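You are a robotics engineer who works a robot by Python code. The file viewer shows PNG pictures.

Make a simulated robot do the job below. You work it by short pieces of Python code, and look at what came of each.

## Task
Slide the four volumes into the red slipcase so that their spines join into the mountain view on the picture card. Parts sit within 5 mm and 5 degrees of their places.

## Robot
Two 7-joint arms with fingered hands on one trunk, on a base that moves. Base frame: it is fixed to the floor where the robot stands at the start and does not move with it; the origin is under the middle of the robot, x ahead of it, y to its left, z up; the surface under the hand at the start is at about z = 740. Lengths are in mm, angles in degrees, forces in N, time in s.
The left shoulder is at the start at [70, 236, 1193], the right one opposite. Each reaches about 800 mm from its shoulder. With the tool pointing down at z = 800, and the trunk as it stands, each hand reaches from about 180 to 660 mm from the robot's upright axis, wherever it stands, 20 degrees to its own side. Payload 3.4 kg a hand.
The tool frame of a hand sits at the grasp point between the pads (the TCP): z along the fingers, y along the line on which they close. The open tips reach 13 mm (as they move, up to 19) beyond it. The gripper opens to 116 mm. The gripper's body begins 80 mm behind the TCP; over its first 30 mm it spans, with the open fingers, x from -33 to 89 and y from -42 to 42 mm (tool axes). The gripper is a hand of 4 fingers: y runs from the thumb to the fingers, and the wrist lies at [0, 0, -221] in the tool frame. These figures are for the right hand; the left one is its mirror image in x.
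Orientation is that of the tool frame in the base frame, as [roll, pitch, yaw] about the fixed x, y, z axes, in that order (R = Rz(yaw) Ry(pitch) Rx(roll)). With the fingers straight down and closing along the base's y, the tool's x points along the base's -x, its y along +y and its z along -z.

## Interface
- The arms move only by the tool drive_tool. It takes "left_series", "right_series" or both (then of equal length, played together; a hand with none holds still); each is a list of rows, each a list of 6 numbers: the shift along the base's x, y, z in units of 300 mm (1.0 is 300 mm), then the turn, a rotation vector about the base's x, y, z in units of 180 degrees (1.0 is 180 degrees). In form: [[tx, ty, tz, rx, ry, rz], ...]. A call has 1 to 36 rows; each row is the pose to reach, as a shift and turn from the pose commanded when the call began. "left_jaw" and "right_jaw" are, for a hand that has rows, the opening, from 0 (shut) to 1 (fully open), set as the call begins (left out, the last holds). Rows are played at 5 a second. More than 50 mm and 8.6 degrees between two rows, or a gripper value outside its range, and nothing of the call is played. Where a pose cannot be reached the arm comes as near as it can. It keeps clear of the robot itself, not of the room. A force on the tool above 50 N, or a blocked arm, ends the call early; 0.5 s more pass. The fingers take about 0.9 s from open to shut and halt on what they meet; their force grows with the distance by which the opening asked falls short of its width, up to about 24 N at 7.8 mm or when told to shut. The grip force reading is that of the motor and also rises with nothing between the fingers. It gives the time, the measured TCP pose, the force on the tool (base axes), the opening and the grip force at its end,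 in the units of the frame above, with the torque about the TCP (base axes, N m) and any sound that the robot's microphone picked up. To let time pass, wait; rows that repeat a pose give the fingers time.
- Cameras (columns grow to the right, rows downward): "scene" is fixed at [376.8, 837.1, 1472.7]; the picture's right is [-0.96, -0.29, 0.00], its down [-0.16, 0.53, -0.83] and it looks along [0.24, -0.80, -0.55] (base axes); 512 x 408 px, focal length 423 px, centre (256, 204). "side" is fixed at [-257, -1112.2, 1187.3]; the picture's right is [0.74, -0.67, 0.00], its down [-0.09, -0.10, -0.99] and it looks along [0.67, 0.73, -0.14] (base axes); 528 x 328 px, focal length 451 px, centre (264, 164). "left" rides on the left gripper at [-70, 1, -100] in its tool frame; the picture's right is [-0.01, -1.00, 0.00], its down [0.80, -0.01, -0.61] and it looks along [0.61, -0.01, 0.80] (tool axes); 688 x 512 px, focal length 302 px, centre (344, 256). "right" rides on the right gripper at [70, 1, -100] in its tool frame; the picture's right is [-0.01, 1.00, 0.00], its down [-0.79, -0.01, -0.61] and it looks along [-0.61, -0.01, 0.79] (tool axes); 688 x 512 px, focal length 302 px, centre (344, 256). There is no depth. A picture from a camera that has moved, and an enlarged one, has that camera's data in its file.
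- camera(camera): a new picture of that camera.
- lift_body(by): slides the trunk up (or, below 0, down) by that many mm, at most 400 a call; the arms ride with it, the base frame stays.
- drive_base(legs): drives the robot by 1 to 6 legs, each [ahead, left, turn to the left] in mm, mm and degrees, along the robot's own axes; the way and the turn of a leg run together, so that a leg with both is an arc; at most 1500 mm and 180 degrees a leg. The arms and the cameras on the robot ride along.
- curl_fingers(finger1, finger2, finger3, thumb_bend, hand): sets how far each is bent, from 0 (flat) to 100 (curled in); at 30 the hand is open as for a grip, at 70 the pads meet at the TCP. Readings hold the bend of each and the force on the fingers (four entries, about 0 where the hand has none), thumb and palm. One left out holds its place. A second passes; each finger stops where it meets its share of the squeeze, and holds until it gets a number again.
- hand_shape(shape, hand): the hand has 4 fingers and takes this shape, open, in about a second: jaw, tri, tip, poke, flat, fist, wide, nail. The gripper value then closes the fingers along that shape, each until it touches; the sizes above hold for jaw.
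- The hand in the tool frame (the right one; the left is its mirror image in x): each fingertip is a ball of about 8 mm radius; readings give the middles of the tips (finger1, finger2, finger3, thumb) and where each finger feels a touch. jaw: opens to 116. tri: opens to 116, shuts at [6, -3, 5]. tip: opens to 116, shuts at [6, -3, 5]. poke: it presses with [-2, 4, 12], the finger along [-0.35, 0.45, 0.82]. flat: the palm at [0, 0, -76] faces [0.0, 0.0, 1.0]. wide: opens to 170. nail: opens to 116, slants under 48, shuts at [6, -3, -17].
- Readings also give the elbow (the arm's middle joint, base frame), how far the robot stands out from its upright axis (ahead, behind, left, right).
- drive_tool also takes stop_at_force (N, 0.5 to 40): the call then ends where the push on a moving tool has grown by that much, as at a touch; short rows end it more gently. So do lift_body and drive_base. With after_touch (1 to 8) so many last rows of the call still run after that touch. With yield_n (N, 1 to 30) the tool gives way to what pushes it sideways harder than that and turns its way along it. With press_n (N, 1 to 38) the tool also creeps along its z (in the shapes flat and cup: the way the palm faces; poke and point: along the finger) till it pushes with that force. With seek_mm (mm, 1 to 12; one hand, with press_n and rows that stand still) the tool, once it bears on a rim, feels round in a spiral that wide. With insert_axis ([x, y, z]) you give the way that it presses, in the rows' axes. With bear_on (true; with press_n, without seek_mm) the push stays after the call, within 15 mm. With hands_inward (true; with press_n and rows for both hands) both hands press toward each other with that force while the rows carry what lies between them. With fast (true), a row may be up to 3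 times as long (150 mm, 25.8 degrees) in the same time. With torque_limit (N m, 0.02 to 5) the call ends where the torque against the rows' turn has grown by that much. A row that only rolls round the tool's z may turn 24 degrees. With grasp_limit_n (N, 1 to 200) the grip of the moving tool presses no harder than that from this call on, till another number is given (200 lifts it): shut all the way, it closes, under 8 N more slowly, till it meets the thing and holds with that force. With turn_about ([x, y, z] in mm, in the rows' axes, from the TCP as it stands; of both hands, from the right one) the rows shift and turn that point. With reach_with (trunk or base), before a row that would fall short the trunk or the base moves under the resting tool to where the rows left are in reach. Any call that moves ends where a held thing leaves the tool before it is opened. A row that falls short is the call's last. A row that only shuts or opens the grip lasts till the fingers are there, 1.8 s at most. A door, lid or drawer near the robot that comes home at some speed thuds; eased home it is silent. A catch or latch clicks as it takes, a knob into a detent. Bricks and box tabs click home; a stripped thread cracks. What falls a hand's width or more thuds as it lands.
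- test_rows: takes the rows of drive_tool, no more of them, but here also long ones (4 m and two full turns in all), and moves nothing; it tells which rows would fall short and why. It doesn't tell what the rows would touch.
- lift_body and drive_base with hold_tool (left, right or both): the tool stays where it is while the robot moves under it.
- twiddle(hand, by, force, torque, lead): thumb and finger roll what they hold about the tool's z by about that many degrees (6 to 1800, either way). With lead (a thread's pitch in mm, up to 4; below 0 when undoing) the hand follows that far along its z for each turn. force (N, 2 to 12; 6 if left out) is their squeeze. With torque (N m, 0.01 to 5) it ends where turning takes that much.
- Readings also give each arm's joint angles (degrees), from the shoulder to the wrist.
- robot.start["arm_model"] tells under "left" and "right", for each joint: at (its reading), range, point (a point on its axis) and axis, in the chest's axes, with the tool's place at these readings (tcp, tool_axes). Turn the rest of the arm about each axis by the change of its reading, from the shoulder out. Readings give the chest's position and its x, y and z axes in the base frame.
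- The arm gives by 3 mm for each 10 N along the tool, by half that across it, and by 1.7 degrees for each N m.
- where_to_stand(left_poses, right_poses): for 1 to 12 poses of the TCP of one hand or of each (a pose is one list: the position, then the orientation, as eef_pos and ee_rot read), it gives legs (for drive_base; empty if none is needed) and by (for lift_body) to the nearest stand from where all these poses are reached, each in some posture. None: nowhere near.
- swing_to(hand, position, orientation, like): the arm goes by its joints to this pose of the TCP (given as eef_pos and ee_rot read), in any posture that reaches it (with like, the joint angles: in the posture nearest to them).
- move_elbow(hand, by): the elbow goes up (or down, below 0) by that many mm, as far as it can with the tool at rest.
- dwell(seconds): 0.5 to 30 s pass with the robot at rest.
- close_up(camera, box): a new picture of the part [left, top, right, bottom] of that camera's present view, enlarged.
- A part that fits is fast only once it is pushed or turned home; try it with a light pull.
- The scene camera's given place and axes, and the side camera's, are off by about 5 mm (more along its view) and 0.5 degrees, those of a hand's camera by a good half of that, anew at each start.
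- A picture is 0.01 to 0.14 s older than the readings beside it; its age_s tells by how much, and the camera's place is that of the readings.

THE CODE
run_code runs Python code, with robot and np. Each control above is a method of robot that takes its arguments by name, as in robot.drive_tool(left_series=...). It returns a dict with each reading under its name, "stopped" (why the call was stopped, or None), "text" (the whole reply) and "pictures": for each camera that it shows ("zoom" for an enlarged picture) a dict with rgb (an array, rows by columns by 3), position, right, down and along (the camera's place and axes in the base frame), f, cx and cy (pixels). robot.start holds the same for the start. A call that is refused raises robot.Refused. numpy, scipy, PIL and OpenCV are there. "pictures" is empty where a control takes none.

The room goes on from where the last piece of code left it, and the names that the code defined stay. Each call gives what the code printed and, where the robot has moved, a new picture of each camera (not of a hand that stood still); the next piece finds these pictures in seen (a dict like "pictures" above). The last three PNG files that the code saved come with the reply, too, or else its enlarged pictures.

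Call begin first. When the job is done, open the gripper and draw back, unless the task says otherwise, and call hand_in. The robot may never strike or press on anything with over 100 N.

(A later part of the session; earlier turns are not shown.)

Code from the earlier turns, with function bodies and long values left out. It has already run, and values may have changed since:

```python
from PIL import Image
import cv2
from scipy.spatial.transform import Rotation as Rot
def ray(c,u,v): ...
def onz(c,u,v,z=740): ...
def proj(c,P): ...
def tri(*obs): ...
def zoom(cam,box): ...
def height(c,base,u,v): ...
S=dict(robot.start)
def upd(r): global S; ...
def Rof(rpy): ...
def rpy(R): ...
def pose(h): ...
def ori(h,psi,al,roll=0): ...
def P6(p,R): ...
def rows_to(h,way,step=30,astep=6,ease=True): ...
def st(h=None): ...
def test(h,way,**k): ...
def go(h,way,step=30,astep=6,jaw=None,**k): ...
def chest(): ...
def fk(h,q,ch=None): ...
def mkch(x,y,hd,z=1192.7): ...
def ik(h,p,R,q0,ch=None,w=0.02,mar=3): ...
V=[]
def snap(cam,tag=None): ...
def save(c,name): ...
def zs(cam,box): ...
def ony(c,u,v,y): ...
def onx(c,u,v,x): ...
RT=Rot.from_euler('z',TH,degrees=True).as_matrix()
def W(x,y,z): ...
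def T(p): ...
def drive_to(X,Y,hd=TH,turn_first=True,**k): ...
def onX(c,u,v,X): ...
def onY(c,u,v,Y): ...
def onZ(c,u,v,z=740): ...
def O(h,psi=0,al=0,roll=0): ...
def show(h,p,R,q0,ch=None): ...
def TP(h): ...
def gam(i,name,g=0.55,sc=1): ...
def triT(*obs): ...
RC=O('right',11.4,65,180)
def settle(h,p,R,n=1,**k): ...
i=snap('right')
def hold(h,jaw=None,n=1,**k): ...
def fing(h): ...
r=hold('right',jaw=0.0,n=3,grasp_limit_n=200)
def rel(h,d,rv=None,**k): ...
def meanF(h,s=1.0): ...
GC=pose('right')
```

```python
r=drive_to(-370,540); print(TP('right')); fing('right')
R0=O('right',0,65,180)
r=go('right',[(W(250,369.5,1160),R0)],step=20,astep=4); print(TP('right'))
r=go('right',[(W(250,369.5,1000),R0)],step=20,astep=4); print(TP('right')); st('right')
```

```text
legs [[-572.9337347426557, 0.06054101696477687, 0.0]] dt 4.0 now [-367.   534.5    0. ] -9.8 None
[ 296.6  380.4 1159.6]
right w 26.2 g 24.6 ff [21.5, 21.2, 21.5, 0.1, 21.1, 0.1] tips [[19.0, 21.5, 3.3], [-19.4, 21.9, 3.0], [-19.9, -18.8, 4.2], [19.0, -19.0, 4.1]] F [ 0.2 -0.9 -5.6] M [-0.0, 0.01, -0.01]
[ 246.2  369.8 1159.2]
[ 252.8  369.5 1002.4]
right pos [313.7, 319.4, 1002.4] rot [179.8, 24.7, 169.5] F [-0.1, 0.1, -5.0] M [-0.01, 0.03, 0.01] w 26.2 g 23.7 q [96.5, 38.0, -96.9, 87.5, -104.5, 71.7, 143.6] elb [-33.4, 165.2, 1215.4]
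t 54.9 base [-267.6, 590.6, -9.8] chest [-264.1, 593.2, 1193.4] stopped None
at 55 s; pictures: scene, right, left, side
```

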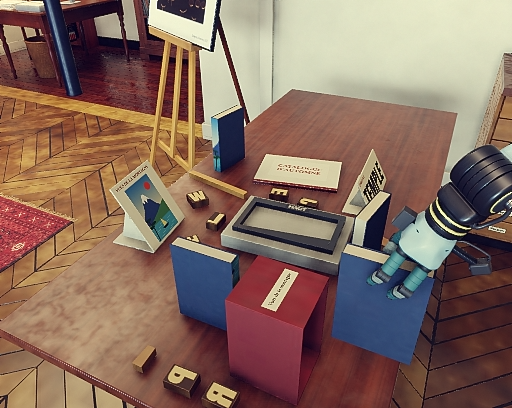

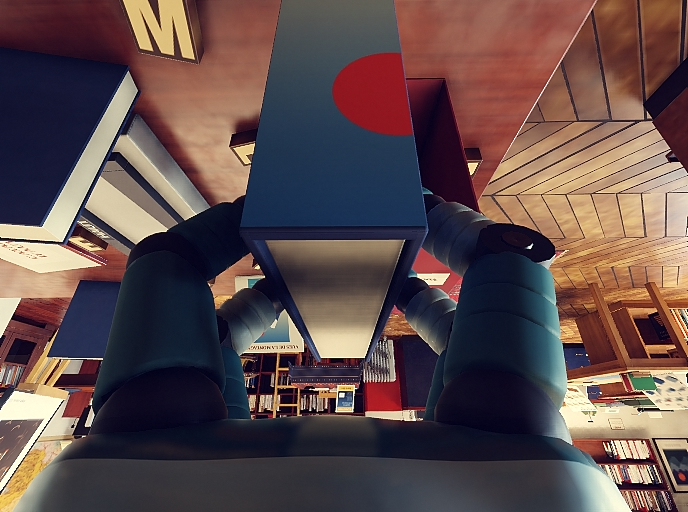

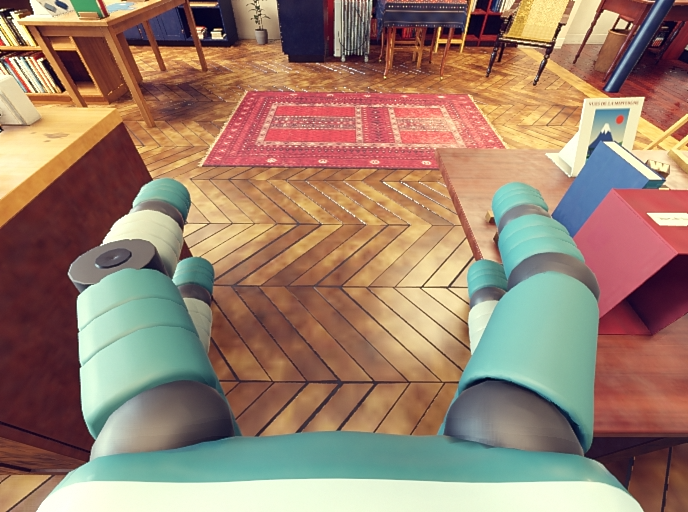

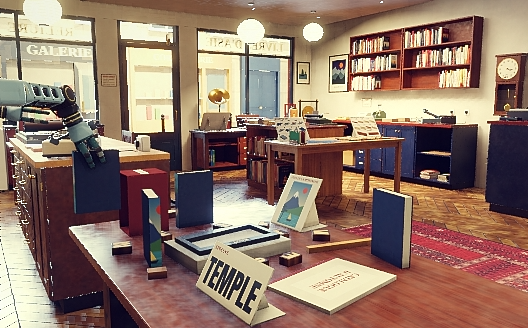

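```python
def err(h,p,R):
    pp,RR=pose(h); return np.round(T(pp-p),1).tolist(),np.round(T(np.degrees(Rot.from_matrix(RR@R.T).as_rotvec())),2).tolist()
Rg=Rot.from_euler('z',-11.4,degrees=True).as_matrix()@GC[1]
go('right',[(W(253,369.5,912),Rg)],step=15); print(err('right',W(253,369.5,912),Rg))
upd(robot.dwell(seconds=0.7)); print(err('right',W(253,369.5,912),Rg))
r=go('right',[(W(253,369.5,897),Rg)],step=1.5,stop_at_force=3); print(TP('right'),meanF('right'))
```

```text
([-0.6, -1.8, 0.3], [-0.18, -0.2, 0.31])
([0.2, -1.8, -1.0], [-0.18, -0.2, 0.31])
STOPPED stopped in row 8 (right hand): the force on the tool changed by as much as was asked; the commanded pose now lies on the row's line, as far along as the tool got
[252.5 370.5 902.9] ([0.54, -0.2, -3.4], [0.0, -0.02, 0.0])
at 61 s; pictures: scene, right, side
```

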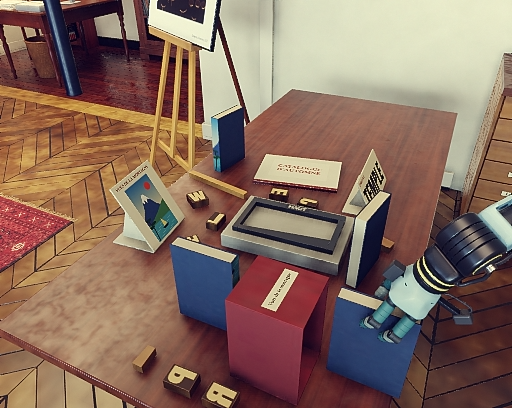

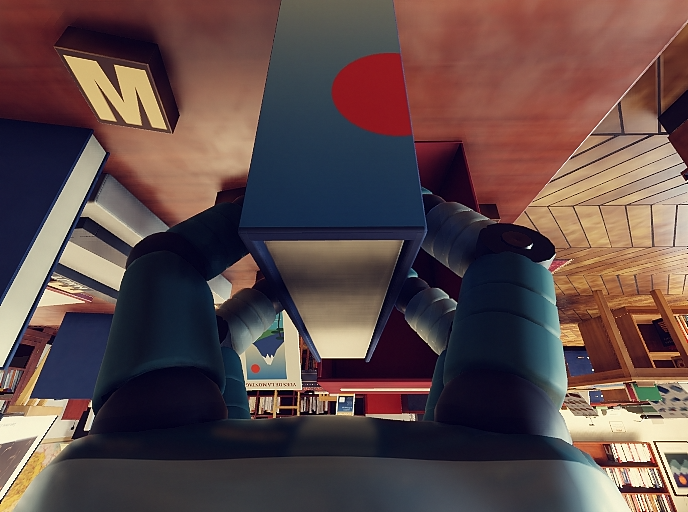

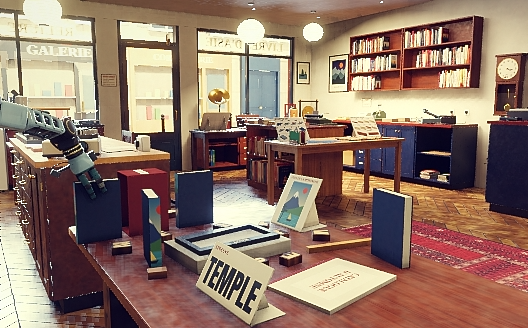

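```python
rel('right',[0,0,-0.8]); print(meanF('right'))
hold('right',jaw=0.30,n=3); fing('right')
hold('right',jaw=0.55,n=3); fing('right')
rel('right',[0,0,100],step=15); print(TP('right'))
```

```text
([-0.78, 0.26, -1.9], [0.01, 0.04, -0.04])
right w 35.8 g 0.0 ff [0.1, 0.1, 0.1, 0.0, 0.0, 0.0] tips [[19.3, 25.4, 4.9], [-18.9, 24.9, 3.2], [-19.3, -26.5, 4.4], [19.4, -25.3, 3.9]] F [ 0.3 -0.2 -0.2] M [-0.0, 0.01, -0.02]
right w 62.3 g 0.0 ff [0.1, 0.0, 0.0, 0.1, 0.0, 0.0] tips [[18.3, 38.8, 4.8], [-19.3, 40.4, 3.9], [-18.5, -39.5, 3.5], [19.1, -39.4, 4.2]] F [ 0.6  0.4 -0.1] M [-0.02, 0.01, 0.02]
[ 252.2  372.1 1001.8]
at 68 s; pictures: scene, right, side
```

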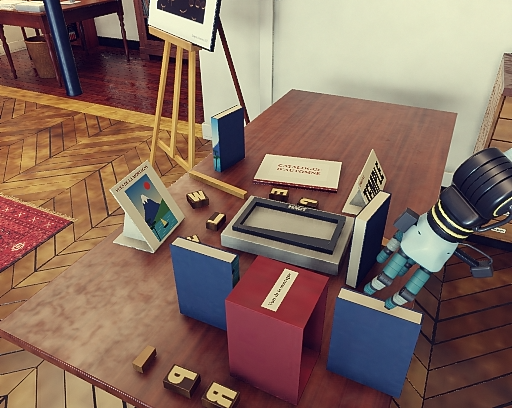

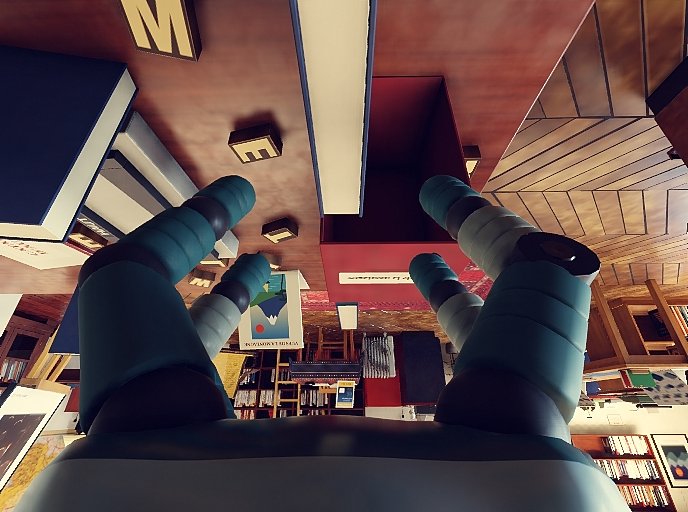

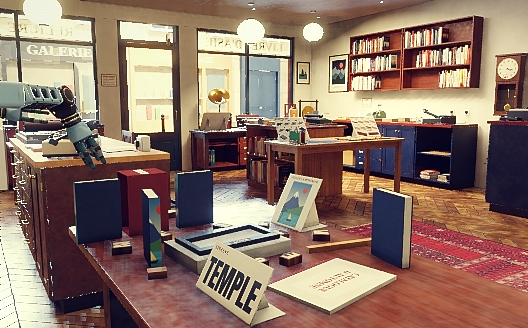

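```python
go('right',[(W(180,420,1080),R0)],jaw=1.0)
r=drive_to(-270,400); print(TP('right'),TP('left'))
RL=O('left',0,10)
way=[(W(250,760,880),RL),(W(120,740,860),RL),(W(120,369,850),RL),(W(345,369,850),RL),(W(345,460,800),RL)]
rows=rows_to('left',way,step=60); print(len(rows)); print(robot.test_rows(left_series=rows)['text'])
```

```text
legs [[96.3189704674034, -135.02561573406496, 0.0]] dt 1.9 now [-267.5  409.8    0. ] -9.6 None
[ 278.9  293.8 1080.6] [ 264.8  774.8 1132. ]
21
left hand would fall short: row 13 (row 13: the arm would meet the robot's body; short by 53.0 mm and 0.0 degrees; another posture of the arm reaches the last pose; with reach_with the robot looks for a place from which the rows are in reach)
left fingertips at the last pose, as now bent (base frame): [[440.0, 457.0, 818.0], [433.0, 458.0, 780.0], [410.0, 328.0, 780.0], [417.0, 327.0, 818.0]]
at 71 s; pictures: scene, right, left, side
```

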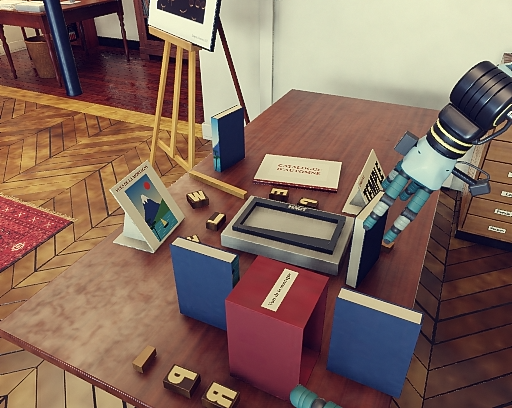

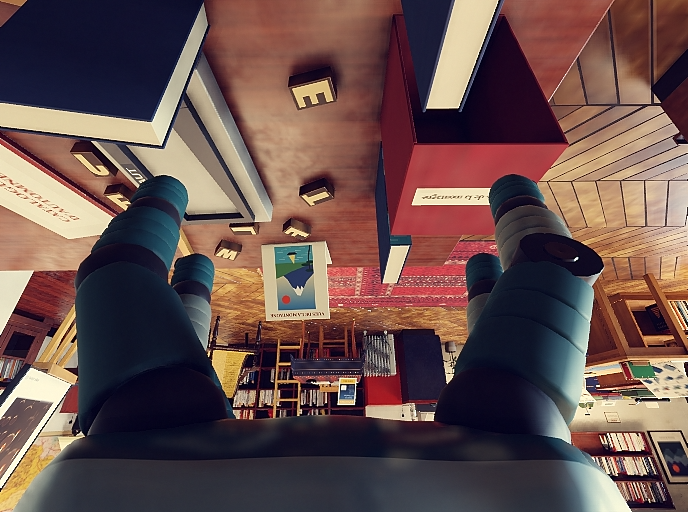

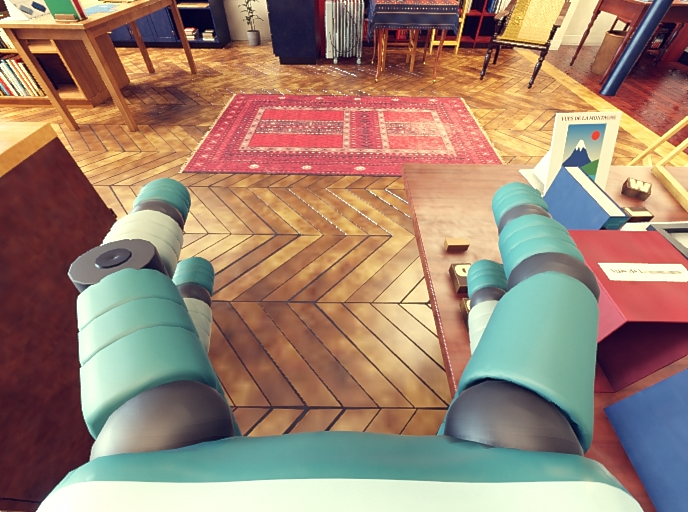

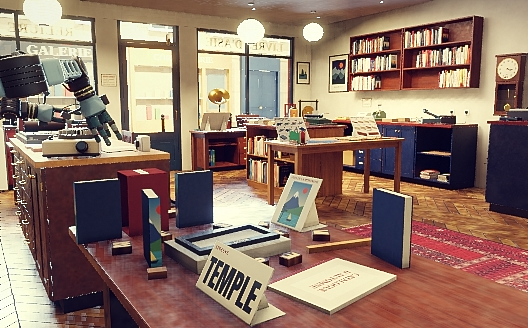

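```python
go('left',[(W(250,760,880),RL),(W(170,740,860),RL)],step=30); st('left')
r=drive_to(-350,410); r=drive_to(-350,290); print(TP('right'),TP('left'))
way=[(W(120,369,850),RL),(W(345,369,850),RL),(W(345,369,800),RL),(W(345,460,800),RL),(W(120,460,850),RL)]
rows=rows_to('left',way,step=60); print(len(rows)); print(robot.test_rows(left_series=rows)['text']); st('left')
```

```text
left pos [297.4, 701.2, 861.4] rot [179.3, 80.1, 169.2] F [-0.2, -0.2, 0.0] M [0.0, 0.01, 0.0] w 116.1 g 0.1 q [-39.2, 18.2, 9.1, 118.4, -22.0, -0.3, 132.1] elb [-210.1, 781.7, 978.7]
t 73.8 base [-191.5, 450.4, -9.6] chest [-190.8, 450.1, 1193.3] stopped None
legs [[-82.47790889819248, 0.8822757803192225, 0.0]] dt 1.8 now [-352.9  409.7    0. ] -9.3 None
legs [[0, 0, -0.8000000000000114], [2.9096773789471833, -119.65980961315627, 0.0]] dt 2.2 now [-347.3  288.9    0. ] -10.0 None
[ 196.5  167.4 1081.5] [ 96.  617.6 860.7]
16
left hand would fall short: row 9, 10, 11, 12, 13 (row 9: the arm would meet the robot's body; short by 4.0 mm and 0.0 degrees; another posture of the arm reaches the last pose; with reach_with the robot looks for a place from which the rows are in reach)
left fingertips at the last pose, as now bent (base frame): [[218.0, 496.0, 868.0], [212.0, 497.0, 830.0], [189.0, 367.0, 830.0], [195.0, 366.0, 868.0]]
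left pos [202.8, 591.2, 860.7] rot [179.7, 80.1, 168.6] F [0.6, -1.3, -0.1] M [-0.01, -0.03, 0.01] w 116.1 g 0.0 q [-39.3, 18.2, 9.1, 118.4, -22.0, -0.3, 132.1] elb [-302.8, 678.4, 978.2]
t 77.8 base [-291.3, 345.3, -10.0] chest [-288.4, 346.0, 1193.3] stopped None
at 78 s; pictures: scene, right, left, side
```

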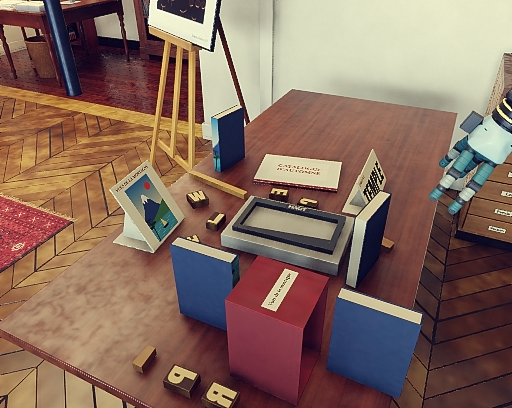

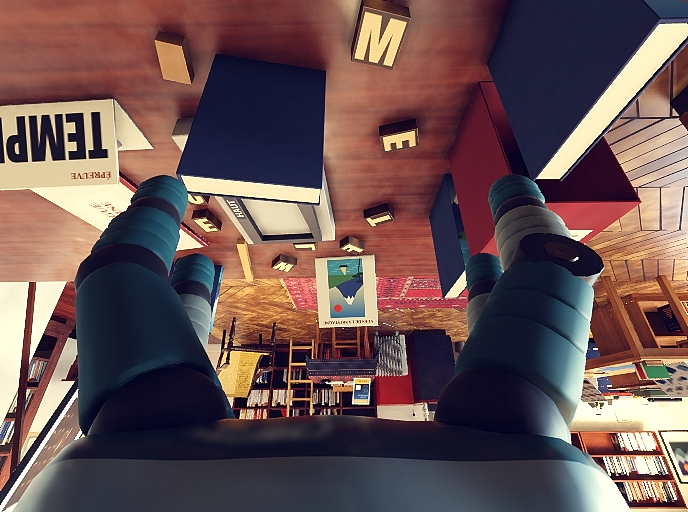

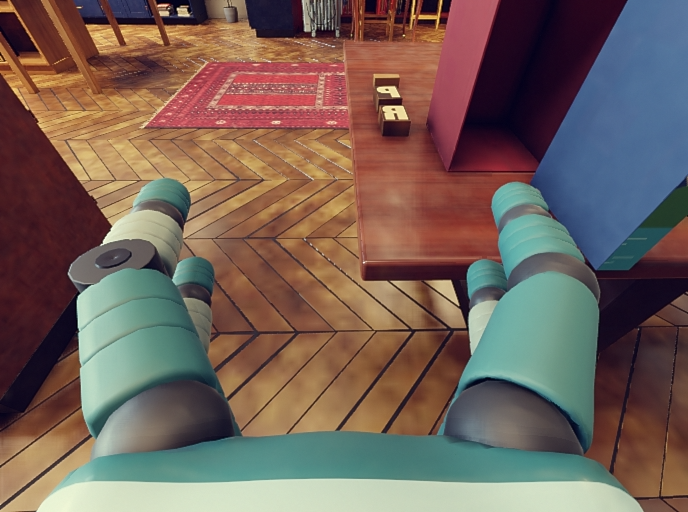

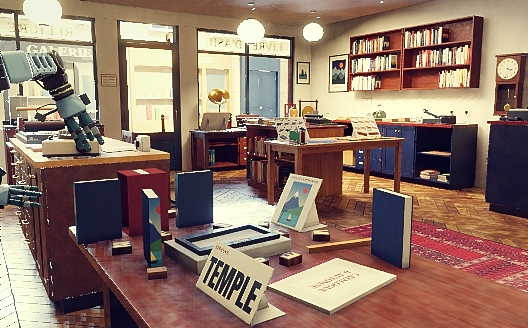

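```python
iLa=snap('left')
go('left',[(W(110,440,855),RL)],step=30); st('left')
r=upd(robot.move_elbow(hand='left',by=70)); st('left')
way=[(W(120,369,850),RL),(W(345,369,850),RL),(W(345,369,800),RL),(W(345,460,800),RL),(W(120,460,850),RL)]
rows=rows_to('left',way,step=60); print(len(rows)); print(robot.test_rows(left_series=rows)['text'])
```

```text
left pos [185.4, 411.5, 857.1] rot [178.9, 79.8, 168.9] F [0.3, 0.3, -0.5] M [-0.04, -0.02, 0.01] w 116.1 g 0.2 q [-34.1, -7.5, -12.2, 116.7, -72.6, -8.6, 150.5] elb [-317.1, 548.1, 954.0]
t 82.3 base [-291.3, 345.3, -10.0] chest [-289.5, 345.0, 1194.5] stopped None
left pos [185.3, 411.5, 857.2] rot [178.7, 79.8, 168.7] F [-0.2, 0.0, -0.2] M [-0.02, 0.01, 0.0] w 116.1 g 0.0 q [-34.1, -7.5, -12.2, 116.6, -73.1, -8.6, 150.9] elb [-315.3, 548.1, 955.6]
t 82.8 base [-291.3, 345.3, -10.0] chest [-289.5, 345.0, 1195.0] stopped None
13
left hand would fall short: row 6, 7, 8, 9, 10 (row 6: the arm would meet the robot's body; short by 12.0 mm and 0.0 degrees; another posture of the arm reaches the last pose; with reach_with the robot looks for a place from which the rows are in reach)
left fingertips at the last pose, as now bent (base frame): [[218.0, 498.0, 865.0], [212.0, 499.0, 828.0], [189.0, 369.0, 828.0], [195.0, 368.0, 866.0]]
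at 83 s; pictures: scene, left, side
```

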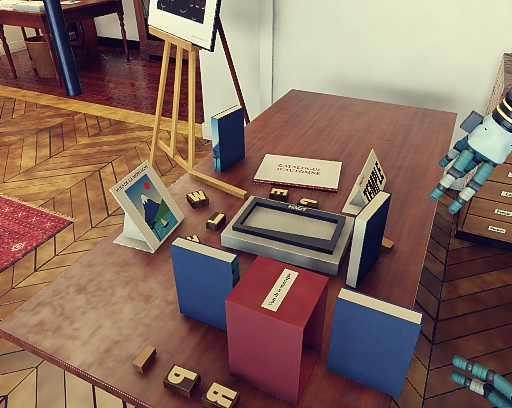

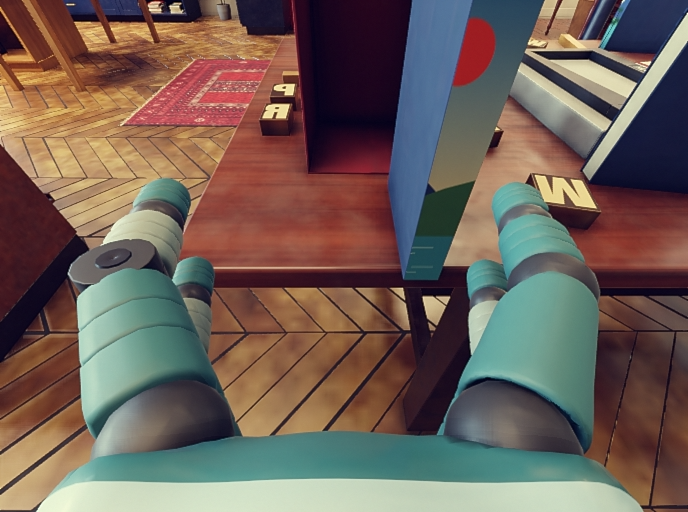

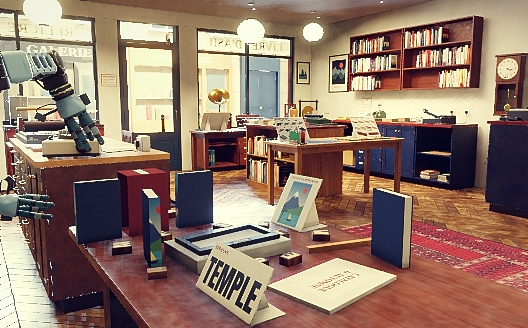

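```python
def rollz(R,a): return R@Rot.from_euler('z',a,degrees=True).as_matrix()
Ra=O('right',0,60,180)
go('right',[(W(230,130,1200),Ra)],step=30)
go('right',[(None,rollz(Ra,-90)),(None,rollz(Ra,-180))],astep=8); st('right'); print(err('right',W(230,130,1200),O('right',0,60)))
r=upd(robot.lift_body(by=-100,hold_tool='left')); print(r['stopped'])
r=drive_to(-347,210); print(TP('right'),TP('left')); st()
way=[(W(120,369,850),RL),(W(345,369,850),RL),(W(345,369,800),RL),(W(345,460,800),RL),(W(120,460,850),RL)]
rows=rows_to('left',way,step=60); print(len(rows)); print(robot.test_rows(left_series=rows)['text'])
```

```text
right pos [249.2, 89.6, 1198.9] rot [-180.0, -29.8, -10.1] F [-0.9, 0.2, 0.8] M [-0.01, 0.01, -0.02] w 115.3 g 0.0 q [115.0, 37.6, -87.8, 90.2, -93.9, 89.2, -37.5] elb [-80.9, -79.1, 1295.7]
t 90.7 base [-291.3, 345.3, -10.0] chest [-289.5, 344.9, 1194.9] stopped None
([-0.4, 1.9, -1.1], [0.0, 0.2, 0.0])
None
legs [[0.20226166877510288, -78.86509386598154, 0.0]] dt 2.0 now [-349.8  211.     0. ] -10.4 None
[ 228.7   54.4 1200.1] [109.3 360.3 856.3]
left pos [170.8, 335.5, 856.3] rot [178.7, 79.8, 168.6] F [-1.1, 0.5, -0.2] M [0.01, 0.03, 0.01] w 116.1 g 0.1 q [-34.1, -7.4, -12.2, 116.6, -73.0, -8.7, 150.9] elb [-327.7, 471.8, 955.0]
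right pos [234.7, 13.4, 1200.1] rot [-179.9, -29.9, -10.2] F [1.2, -0.6, -0.4] M [0.05, -0.02, 0.01] w 115.3 g 0.0 q [115.0, 37.6, -87.8, 90.2, -93.9, 89.2, -37.4] elb [-95.7, -154.6, 1292.6]
t 93.1 base [-307.4, 269.1, -10.4] chest [-304.6, 269.5, 1194.9] stopped None
12
left hand would fall short: row 6, 7 (row 6: the arm would meet the robot's body; short by 39.0 mm and 0.0 degrees; another posture of the arm reaches the last pose; with reach_with the robot looks for a place from which the rows are in reach)
left fingertips at the last pose, as now bent (base frame): [[219.0, 498.0, 868.0], [212.0, 499.0, 830.0], [189.0, 369.0, 830.0], [196.0, 368.0, 868.0]]
at 93 s; pictures: scene, right, left, side
```

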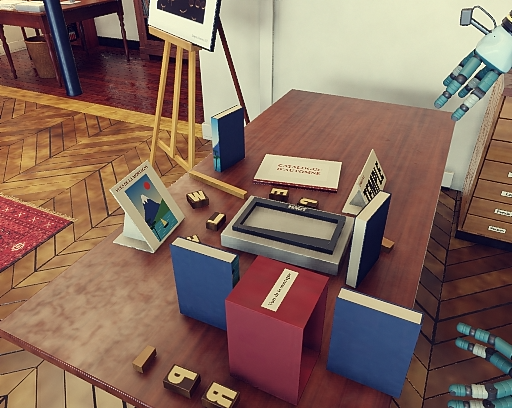

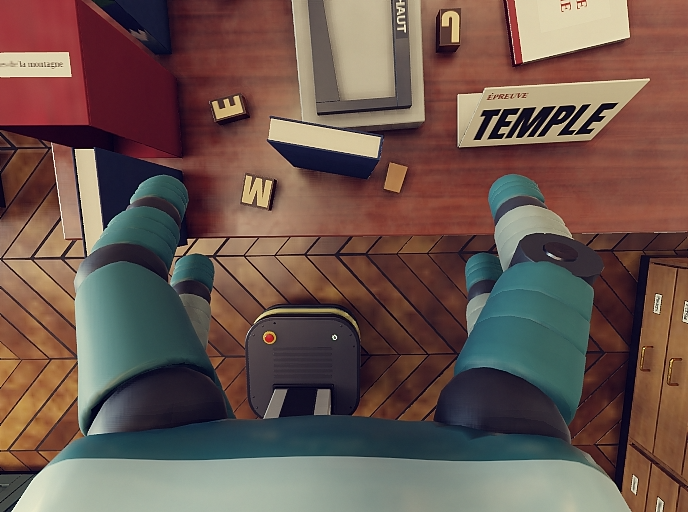

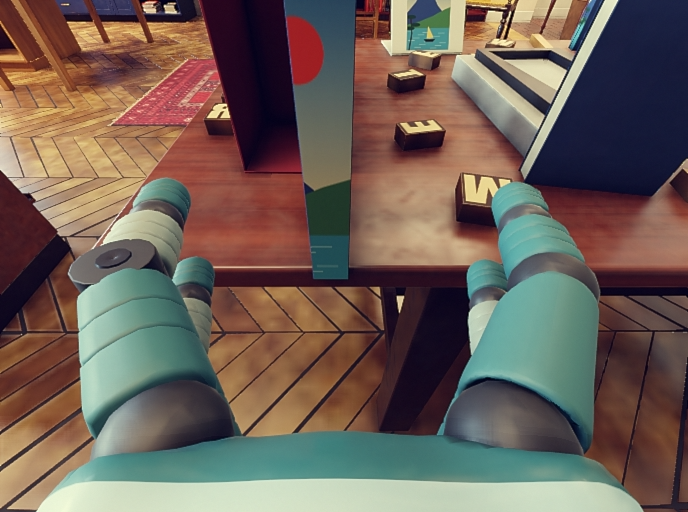

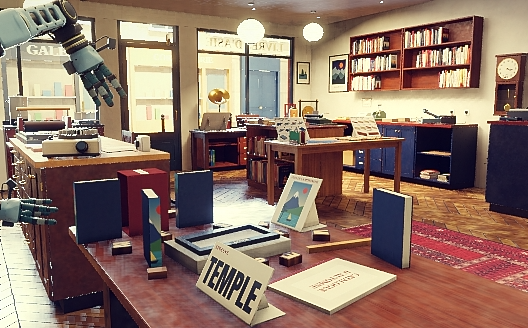

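```python
go('left',[(W(120,560,960),RL)],step=25); st('left')
r=upd(robot.lift_body(by=-100)); st('left')
r=upd(robot.move_elbow(hand='left',by=70)); st('left'); print(r['text'][-400:])
way=[(W(120,369,850),RL),(W(345,369,850),RL),(W(345,369,800),RL),(W(345,460,800),RL),(W(120,460,850),RL)]
rows=rows_to('left',way,step=60); print(len(rows)); print(robot.test_rows(left_series=rows)['text'])
```

```text
left pos [214.2, 532.6, 958.7] rot [179.1, 79.7, 169.1] F [1.1, 0.0, -0.2] M [0.02, -0.02, 0.02] w 116.1 g 0.0 q [-42.8, 38.5, 15.8, 132.6, -17.6, -18.3, 147.4] elb [-283.7, 684.9, 1021.4]
t 95.7 base [-307.4, 269.1, -10.4] chest [-303.2, 270.6, 1194.0] stopped None
left pos [214.5, 532.3, 860.3] rot [179.0, 79.8, 169.1] F [1.2, -0.2, -0.5] M [0.01, 0.05, 0.0] w 116.1 g 0.0 q [-42.6, 38.0, 15.9, 132.8, -16.5, -18.4, 146.1] elb [-282.7, 681.2, 922.5]
t 97.5 base [-307.4, 269.1, -10.4] chest [-302.8, 269.9, 1093.3] stopped None
left pos [214.4, 533.1, 859.3] rot [179.1, 79.7, 169.1] F [0.5, 0.0, 0.3] M [0.04, 0.0, -0.02] w 116.1 g 0.0 q [-45.9, 47.1, 14.8, 132.5, -33.9, -22.0, 169.4] elb [-266.1, 712.4, 946.7]
t 98.5 base [-307.4, 269.1, -10.4] chest [-303.7, 269.5, 1095.0] stopped None
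18.7, -66.3, 4.2]]
right_joint angles: [115.1, 37.7, -88.0, 90.3, -93.8, 89.0, -37.4]
right_elbow: [-94.2, -154.2, 1195.0]
trunk travel left (down, up): [-601.0, 339.0]
robot x, y, heading: [-307.4, 269.1, -10.4]
stands out: [607.0, 263.0, 517.0, 445.0]
chest position: [-303.7, 269.5, 1095.0]
chest axes: [[0.9844, -0.1757, -0.0018], [0.1757, 0.9844, -0.0005], [0.0019, 0.0002, 1.0]]
stops so far: 1
15
every row is in reach
left fingertips at the last pose, as now bent (base frame): [[218.0, 495.0, 868.0], [212.0, 496.0, 830.0], [189.0, 366.0, 831.0], [195.0, 365.0, 868.0]]
at 99 s; pictures: scene, right, left, side
```

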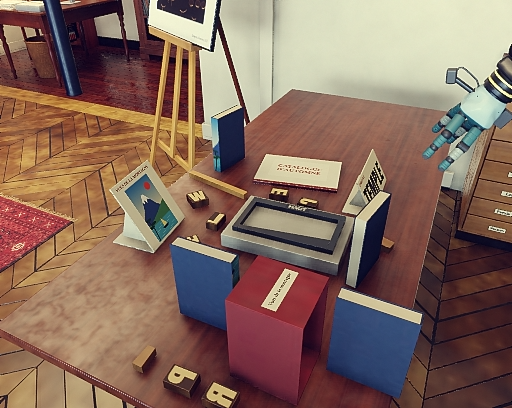

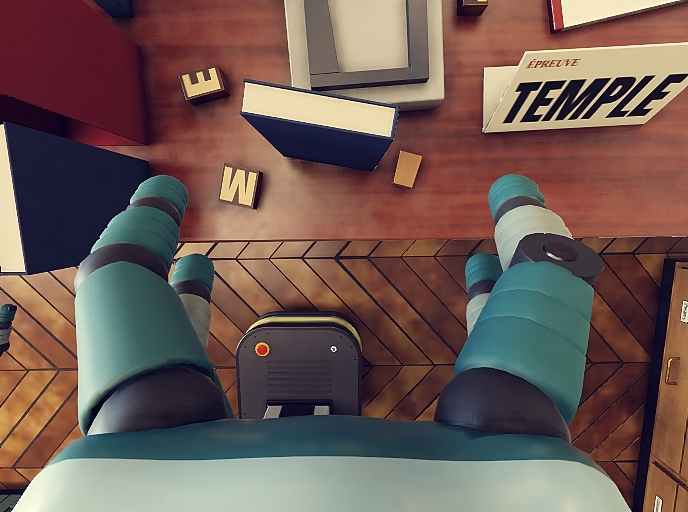

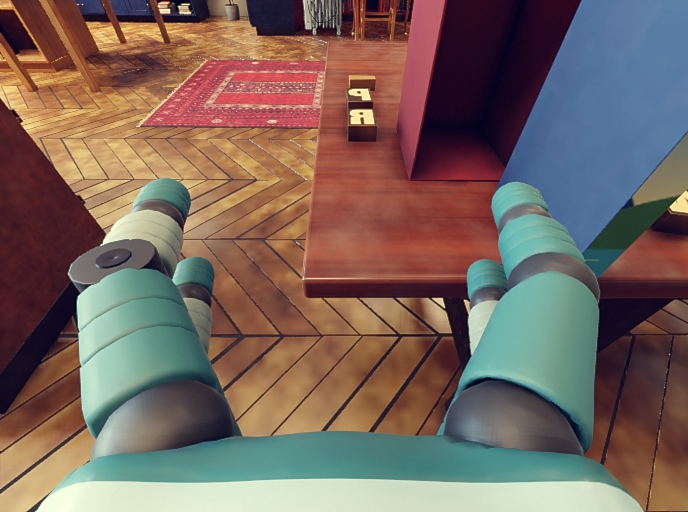

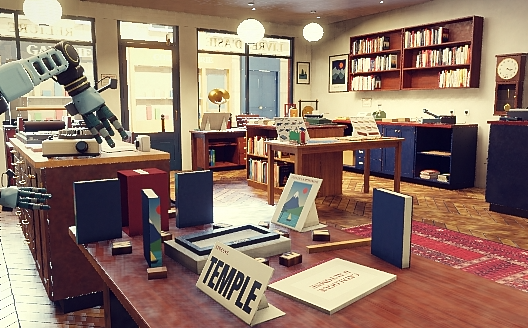

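```python
go('left',[(W(130,371,850),RL)],step=20,jaw=0.6); st('left'); print(err('left',W(130,371,850),RL))
Robs=O('right',35,45); pobs=W(290,325,1040)
q=show('right',pobs,Robs,S['right_joint angles'])
rows=rows_to('right',[(pobs,Robs)]); t=robot.test_rows(right_series=rows)['text']; print(t)
if 'every row' in t:
    go('right',[(pobs,Robs)]); st('right')
```

```text
left pos [193.5, 342.5, 848.7] rot [-178.6, 80.0, 171.2] F [-0.9, 0.0, 1.0] M [0.0, 0.0, 0.02] w 69.8 g 0.0 q [-22.1, 17.0, -23.2, 131.8, -45.5, -38.0, 140.5] elb [-255.6, 570.9, 837.2]
t 101.8 base [-307.4, 269.1, -10.4] chest [-303.3, 269.9, 1093.8] stopped None
([0.4, 0.1, -1.3], [-0.24, -0.0, -0.08])
right q [ 102.2    3.4  -88.6   63.1 -101.3   57.2  -59.5] err 0.0 elbow [ -10.9  -12.3 1152.5] wrist [ 161.8  235.1 1196.6]
every row is in reach
right fingertips at the last pose, as now bent (base frame): [[386.0, 216.0, 1050.0], [362.0, 205.0, 1023.0], [307.0, 324.0, 1023.0], [330.0, 335.0, 1050.0]]
right pos [343.8, 269.8, 1040.6] rot [-179.7, -44.9, 24.4] F [-0.5, -0.6, -0.1] M [-0.01, 0.05, 0.01] w 115.3 g 0.0 q [101.4, 3.9, -86.9, 64.2, -103.0, 58.3, -58.8] elb [-11.8, -12.3, 1151.6]
t 105.2 base [-307.4, 269.1, -10.4] chest [-303.1, 270.8, 1094.0] stopped None
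at 105 s; pictures: scene, right, left, side
```

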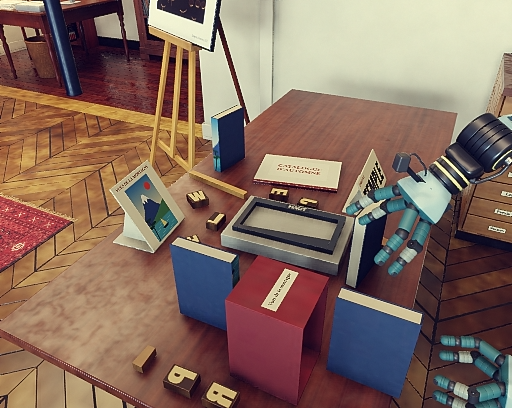

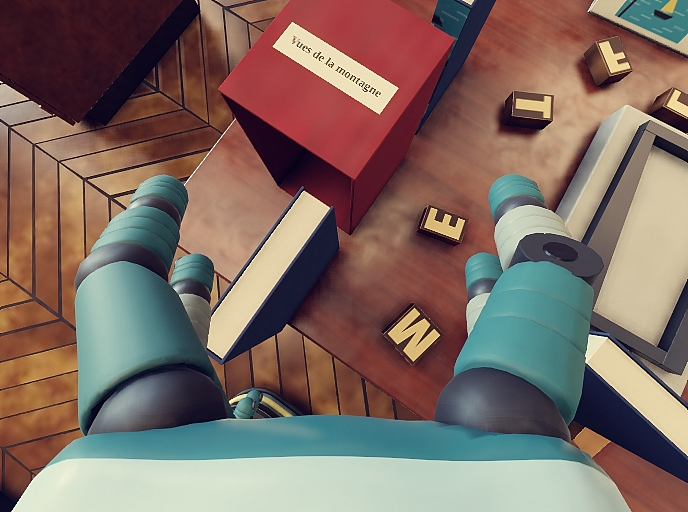

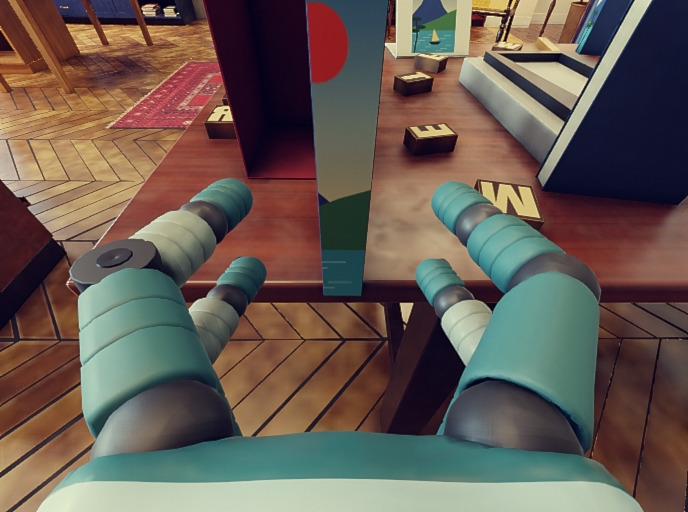

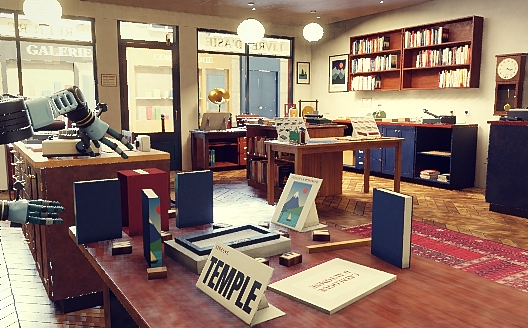

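```python
from PIL import ImageDraw
def projN(c,P):
    d=P-np.array(c['position']); w=d@np.array(c['along'])
    return np.stack([c['cx']+c['f']*(d@np.array(c['right']))/w,c['cy']+c['f']*(d@np.array(c['down']))/w],-1)
def sample(c,Pt):
    uv=projN(c,Pt@RT.T).astype(np.float32)-0.5
    return cv2.remap(c['rgb'],uv[...,0],uv[...,1],cv2.INTER_CUBIC)
def rect(c,plane,val,ar,br,s=6,g=0.7,tick=5):
    # plane 'z': cols = Y (descending, left=+Y), rows = X (descending); plane 'x': cols=Y desc, rows=z desc; plane 'y': cols = X desc, rows = z desc
    a=np.arange(ar[1],ar[0],-1/s)-0.5/s; b=np.arange(br[1],br[0],-1/s)-0.5/s; A,B=np.meshgrid(a,b); Cc=np.full_like(A,val)
    Pt={'z':np.stack([B,A,Cc],-1),'x':np.stack([Cc,A,B],-1),'y':np.stack([A,Cc,B],-1)}[plane]
    im=(255*(sample(c,Pt)/255.)**g).astype('uint8'); I=Image.fromarray(im); d=ImageDraw.Draw(I)
    for v in range(int(np.ceil(ar[0]/tick)*tick),int(ar[1])+1,tick):
        x=(ar[1]-v)*s; d.line([x,0,x,8],fill='yellow')
        if v%(2*tick)==0: d.text((x-9,9),str(v),fill='yellow')
        for w in range(int(np.ceil(br[0]/tick)*tick),int(br[1])+1,tick):
            y=(br[1]-w)*s; d.point([(x,y),(x-1,y),(x+1,y),(x,y-1),(x,y+1)] if (v%(2*tick)==0 and w%(2*tick)==0) else [(x,y)],fill=(0,255,0))
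    for w in range(int(np.ceil(br[0]/tick)*tick),int(br[1])+1,tick):
        y=(br[1]-w)*s; d.line([0,y,8,y],fill='yellow')
        if w%(2*tick)==0: d.text((10,y-5),str(w),fill='yellow')
    return I
def box_for(cam,pts,pad=8):
    c=robot.camera(camera=cam)['pictures'][cam]; uv=projN(c,np.array(pts,float)@RT.T); H,Wd=c['rgb'].shape[:2]
    return [int(max(0,uv[:,0].min()-pad)),int(max(0,uv[:,1].min()-pad)),int(min(Wd,uv[:,0].max()+pad)),int(min(H,uv[:,1].max()+pad))]
def zat(cam,pts,pad=8): return zs(cam,box_for(cam,pts,pad))
def edge(c,p0,p1,n,span=3.0,m=40,sign=0,full=False):
    # strongest colour step across the segment p0-p1 (table frame), searched along n; returns offset
    p0,p1,n=[np.array(x,float) for x in (p0,p1,n)]; t=np.arange(-span,span,0.05)
    Pt=p0+(p1-p0)*np.linspace(0,1,m)[:,None,None]+n*t[None,:,None]
    pr=sample(c,Pt).astype(float).mean(0); pr=255*(pr/255)**0.7
    from scipy.ndimage import gaussian_filter1d
    g=np.linalg.norm(gaussian_filter1d(pr,3,axis=0,order=1),axis=1)/0.05
    pk=[i for i in range(1,len(t)-1) if g[i]>=g[i-1] and g[i]>g[i+1] and g[i]>0.2*g.max()]
    return [(round(float(t[i]),2),int(g[i])) for i in pk]
i=zat('right',[(180,350,938),(180,390,938),(350,340,948),(350,480,948)]); 
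rect(V[i],'z',938.5,(340,400),(175,335),s=6).save('a.png')
j=zat('right',[(310,345,938),(310,390,938),(380,345,948),(380,390,948)])
rect(V[j],'z',947.5,(340,400),(310,380),s=10).save('b.png')
for X in (200,255,305):
    print(X,edge(V[i],(X-8,356,938.5),(X+8,356,938.5),(0,1,0),4),edge(V[i],(X-8,385,938.5),(X+8,385,938.5),(0,1,0),4))
```

```text
view 24
view 25
200 [(3.65, 168)] [(-0.4, 39), (1.3, 120), (2.0, 29)]
255 [(3.7, 119)] [(1.35, 737), (2.1, 292)]
305 [(3.7, 135)] [(1.35, 740), (2.1, 309)]
at 105 s; pictures: a.png, b.png
```

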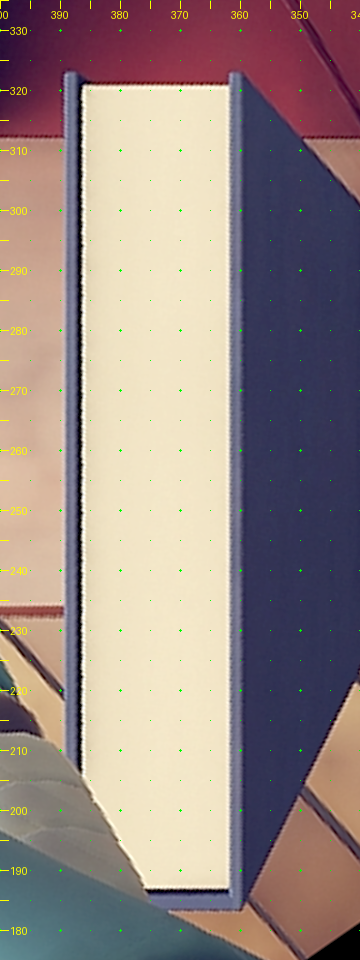

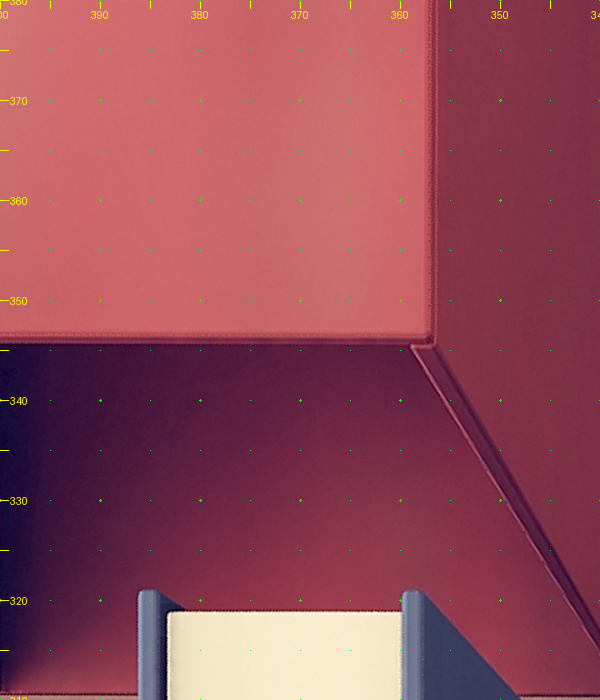

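```python
def fix(h,p,R,tol=0.7,atol=0.3,n=3):
    for k in range(n):
        e,a=err(h,p,R)
        if np.linalg.norm(e)<tol and np.linalg.norm(a)<atol: break
        go(h,[(p,R)])
    return err(h,p,R)
pg=W(211,371,850)
go('left',[(pg,RL)],step=10,stop_at_force=4); print(fix('left',pg,RL))
hold('left',jaw=0.36); hold('left',jaw=0.0,n=3,grasp_limit_n=6); fing('left')
r=hold('left',jaw=0.0,n=3,grasp_limit_n=200); fing('left'); print(r['left_touch']); st('left')
def meas(zt,xs,yc,t=29.6,tag=''):
    i=zat('right',[(xs,yc-20,zt),(xs,yc+20,zt),(350,yc-25,948),(350,yc+25,948)],pad=10); c=V[i]
    return i
i=meas(938.5,184,374); rect(V[i],'z',938.5,(340,400),(175,335),s=6).save('a.png')
```

```text
([-0.2, 0.5, -0.9], [-0.5, 0.29, -0.06])
left w 26.4 g 5.8 ff [5.4, 5.1, 4.6, 0.1, 6.5, 0.1] tips [[-18.8, 21.8, 4.4], [19.2, 21.1, 4.4], [18.1, -21.2, 4.0], [-18.8, -19.6, 4.0]] F [ 1.  -0.1  0.6] M [0.02, 0.0, 0.01]
left w 26.2 g 24.1 ff [21.7, 21.3, 19.9, 0.0, 23.3, 0.1] tips [[-18.8, 21.8, 4.4], [19.8, 20.1, 3.7], [19.1, -19.1, 4.3], [-18.6, -18.9, 3.8]] F [ 2.1 -0.4  1.5] M [0.03, 0.05, 0.01]
[[-18.5, 16.0, 4.2], [19.4, 15.0, 4.5], [18.4, -15.3, 3.9], [-19.4, -13.6, 4.3]]
left pos [273.1, 328.8, 850.5] rot [-177.1, 79.7, 172.7] F [2.0, -0.8, 1.5] M [0.04, 0.04, 0.01] w 26.2 g 24.1 q [-4.7, 15.6, -23.3, 118.5, -35.3, -39.6, 136.8] elb [-178.3, 550.3, 825.8]
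t 115.2 base [-307.4, 269.1, -10.4] chest [-302.5, 271.2, 1094.9] stopped None
view 26
at 115 s; pictures: scene, left, side, a.png
```

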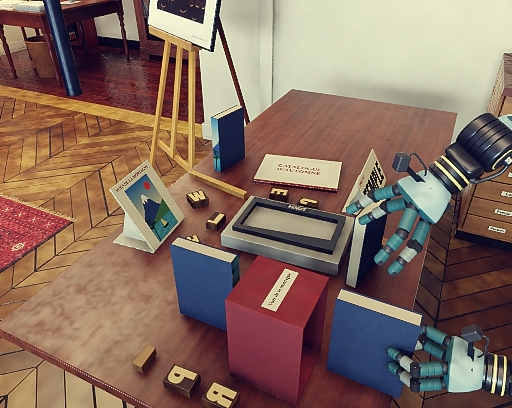

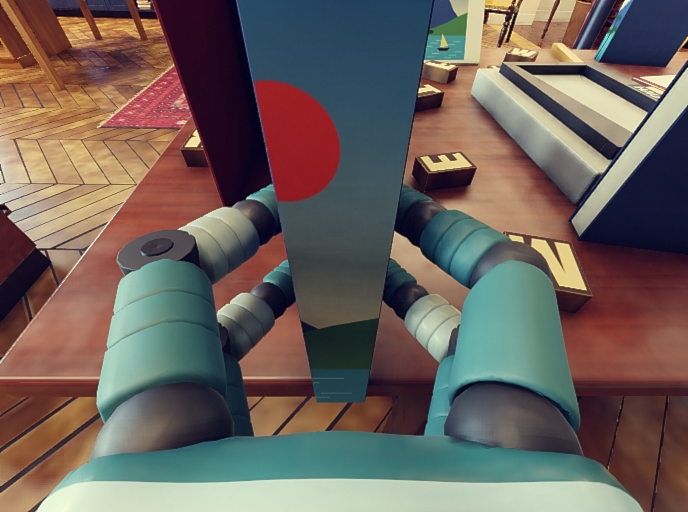

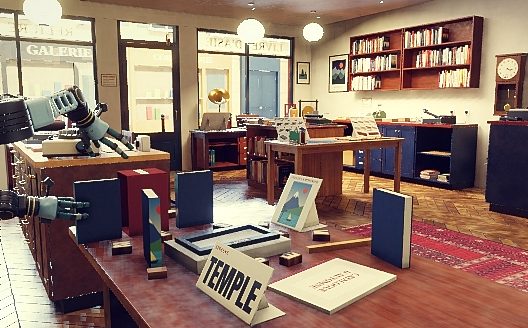

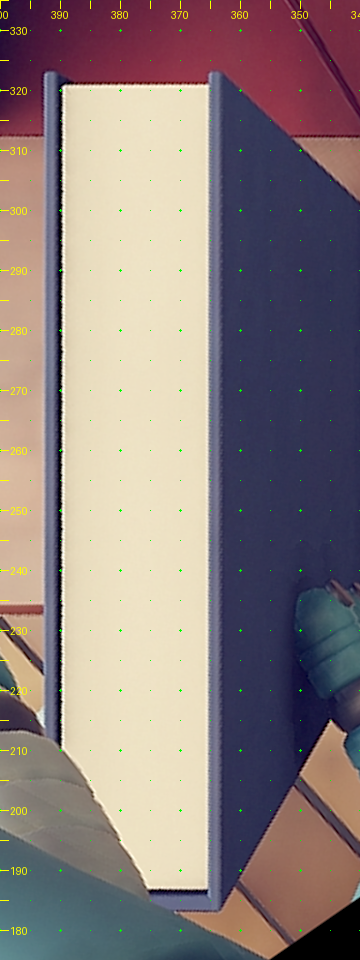

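```python
from scipy.ndimage import gaussian_filter1d
import itertools
# box: pose = centre(3) + rotvec deg(3) in the table frame, dims (L,t,H)
def corners(b):
    R=Rot.from_rotvec(np.radians(b[3:6])).as_matrix(); sg=np.array(list(itertools.product([-1,1],repeat=3)))
    return b[:3]+(sg*b[6:9]/2)@R.T,R
SG=np.array(list(itertools.product([-1,1],repeat=3)))
EDGES=[(i,j) for i in range(8) for j in range(i+1,8) if (SG[i]!=SG[j]).sum()==1]
def ename(e):
    s=(SG[e[0]]+SG[e[1]])//2
    return ''.join([{-1:'n',1:'f',0:''}[s[0]],{-1:'r',1:'l',0:''}[s[1]],{-1:'b',1:'t',0:''}[s[2]]])
EN={ename(e):e for e in EDGES}
def camT(c,d=None):
    p=T(c['position']); A=np.column_stack([T(c['right']),T(c['down']),T(c['along'])])
    if d is not None:
        p=p+A@d[:3]; A=A@Rot.from_rotvec(np.radians(d[3:6])).as_matrix()
    return p,A
def pj(c,P,d=None):
    p,A=camT(c,d); q=(P-p)@A
    return np.stack([c['cx']+c['f']*q[...,0]/q[...,2],c['cy']+c['f']*q[...,1]/q[...,2]],-1)
def vis_edges(c,b,d=None):
    C,R=corners(b); p,_=camT(c,d); loc=R.T@(p-b[:3]); out=[]
    for e in EDGES:
        s=(SG[e[0]]+SG[e[1]])//2
        if any(s[k]!=0 and s[k]*loc[k]>b[6+k]/2 for k in range(3)): out.append(ename(e))
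    return out
def find(c,b,en,s0,s1,d=None,span=2.0,nseg=5,thr=0.35,side=None):
    # returns observations (edge, s, pixel); span in mm
    C,R=corners(b); P0,P1=C[EN[en][0]],C[EN[en][1]]; obs=[]; H,Wd=c['rgb'].shape[:2]; p,A=camT(c,d)
    img=(255*(c['rgb']/255.)**0.6).astype(np.float32)
    for k in range(nseg):
        a=s0+(s1-s0)*k/nseg; bb=s0+(s1-s0)*(k+1)/nseg
        u0,u1=pj(c,P0+(P1-P0)*a,d),pj(c,P0+(P1-P0)*bb,d); L=np.linalg.norm(u1-u0)
        if L<4 or min(u0.min(),u1.min())<3 or max(u0[0],u1[0])>Wd-3 or max(u0[1],u1[1])>H-3: continue
        n=np.array([-(u1-u0)[1],(u1-u0)[0]])/L; Pm=P0+(P1-P0)*(a+bb)/2; ppm=c['f']/((Pm-p)@A[:,2])
        if (pj(c,b[:3],d)-u0)@n>0: n=-n     # n points outward
        sp=span*ppm+1.5; t=np.arange(-sp-2,sp+2,0.2)
        G=(u0+(u1-u0)*np.linspace(0,1,max(8,int(L)))[:,None,None]+n*t[None,:,None]-0.5).astype(np.float32)
        pr=cv2.remap(img,G[...,0],G[...,1],cv2.INTER_CUBIC,borderMode=cv2.BORDER_REPLICATE).mean(0)
        g=np.linalg.norm(gaussian_filter1d(pr,4,axis=0,order=1),axis=1)*5
        pk=[i for i in range(10,len(t)-10) if g[i]>=g[i-1] and g[i]>g[i+1] and g[i]>3]
        if not pk: continue
        gm=max(g[i] for i in pk)
        if side=='out': pk=[i for i in pk if g[i]>max(5,0.12*gm)] ; i=max(pk) if pk else None
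        else: pk=[i for i in pk if g[i]>thr*gm]; i=min(pk,key=lambda i:abs(t[i]))
        if i is None: continue
        obs.append((en,(u0+u1)/2+n*t[i],ppm))
    return obs
def resid(c,b,obs,d=None):
    C,R=corners(b); U=pj(c,C,d); out=[]
    for en,u,ppm in obs:
        a,bb=U[EN[en][0]],U[EN[en][1]]; v=(bb-a)/np.linalg.norm(bb-a)
        out.append(((u-a)[0]*v[1]-(u-a)[1]*v[0])/ppm)
    return np.array(out)
def overlay(c,boxes,d=None,obs=(),sc=2,g=0.65):
    I=Image.fromarray((255*(c['rgb']/255.)**g).astype('uint8')); I=I.resize((I.width*sc,I.height*sc),Image.BICUBIC); D=ImageDraw.Draw(I)
    for b in boxes:
        U=pj(c,corners(b)[0],d)*sc
        for en in vis_edges(c,b,d):
            a,bb=U[EN[en][0]],U[EN[en][1]]; n=int(np.linalg.norm(bb-a)/12)+1
            for k in range(n): D.line([tuple(a+(bb-a)*k/n),tuple(a+(bb-a)*(k+0.4)/n)],fill=(0,255,0))
    for en,u,_ in obs: x,y=u*sc; D.ellipse([x-2.5,y-2.5,x+2.5,y+2.5],outline=(255,255,0))
    return I
CASE=np.array([414.5,417,843.75,0,0,0,138,126.2,207.5])
BK=np.array([253.2,372,839.3,0,0,0,139.5,29.6,198.5])
iS=zs('scene',[215,245,435,408])
iRr=zat('right',[(183,355,740),(183,390,940),(485,354,948),(485,480,948),(345,480,948),(323,355,740)],pad=6)
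overlay(V[iS],[CASE,BK]).save('a.png'); overlay(V[iRr],[CASE,BK]).save('b.png')
```

```text
view 27
view 28
at 115 s; pictures: a.png, b.png
```

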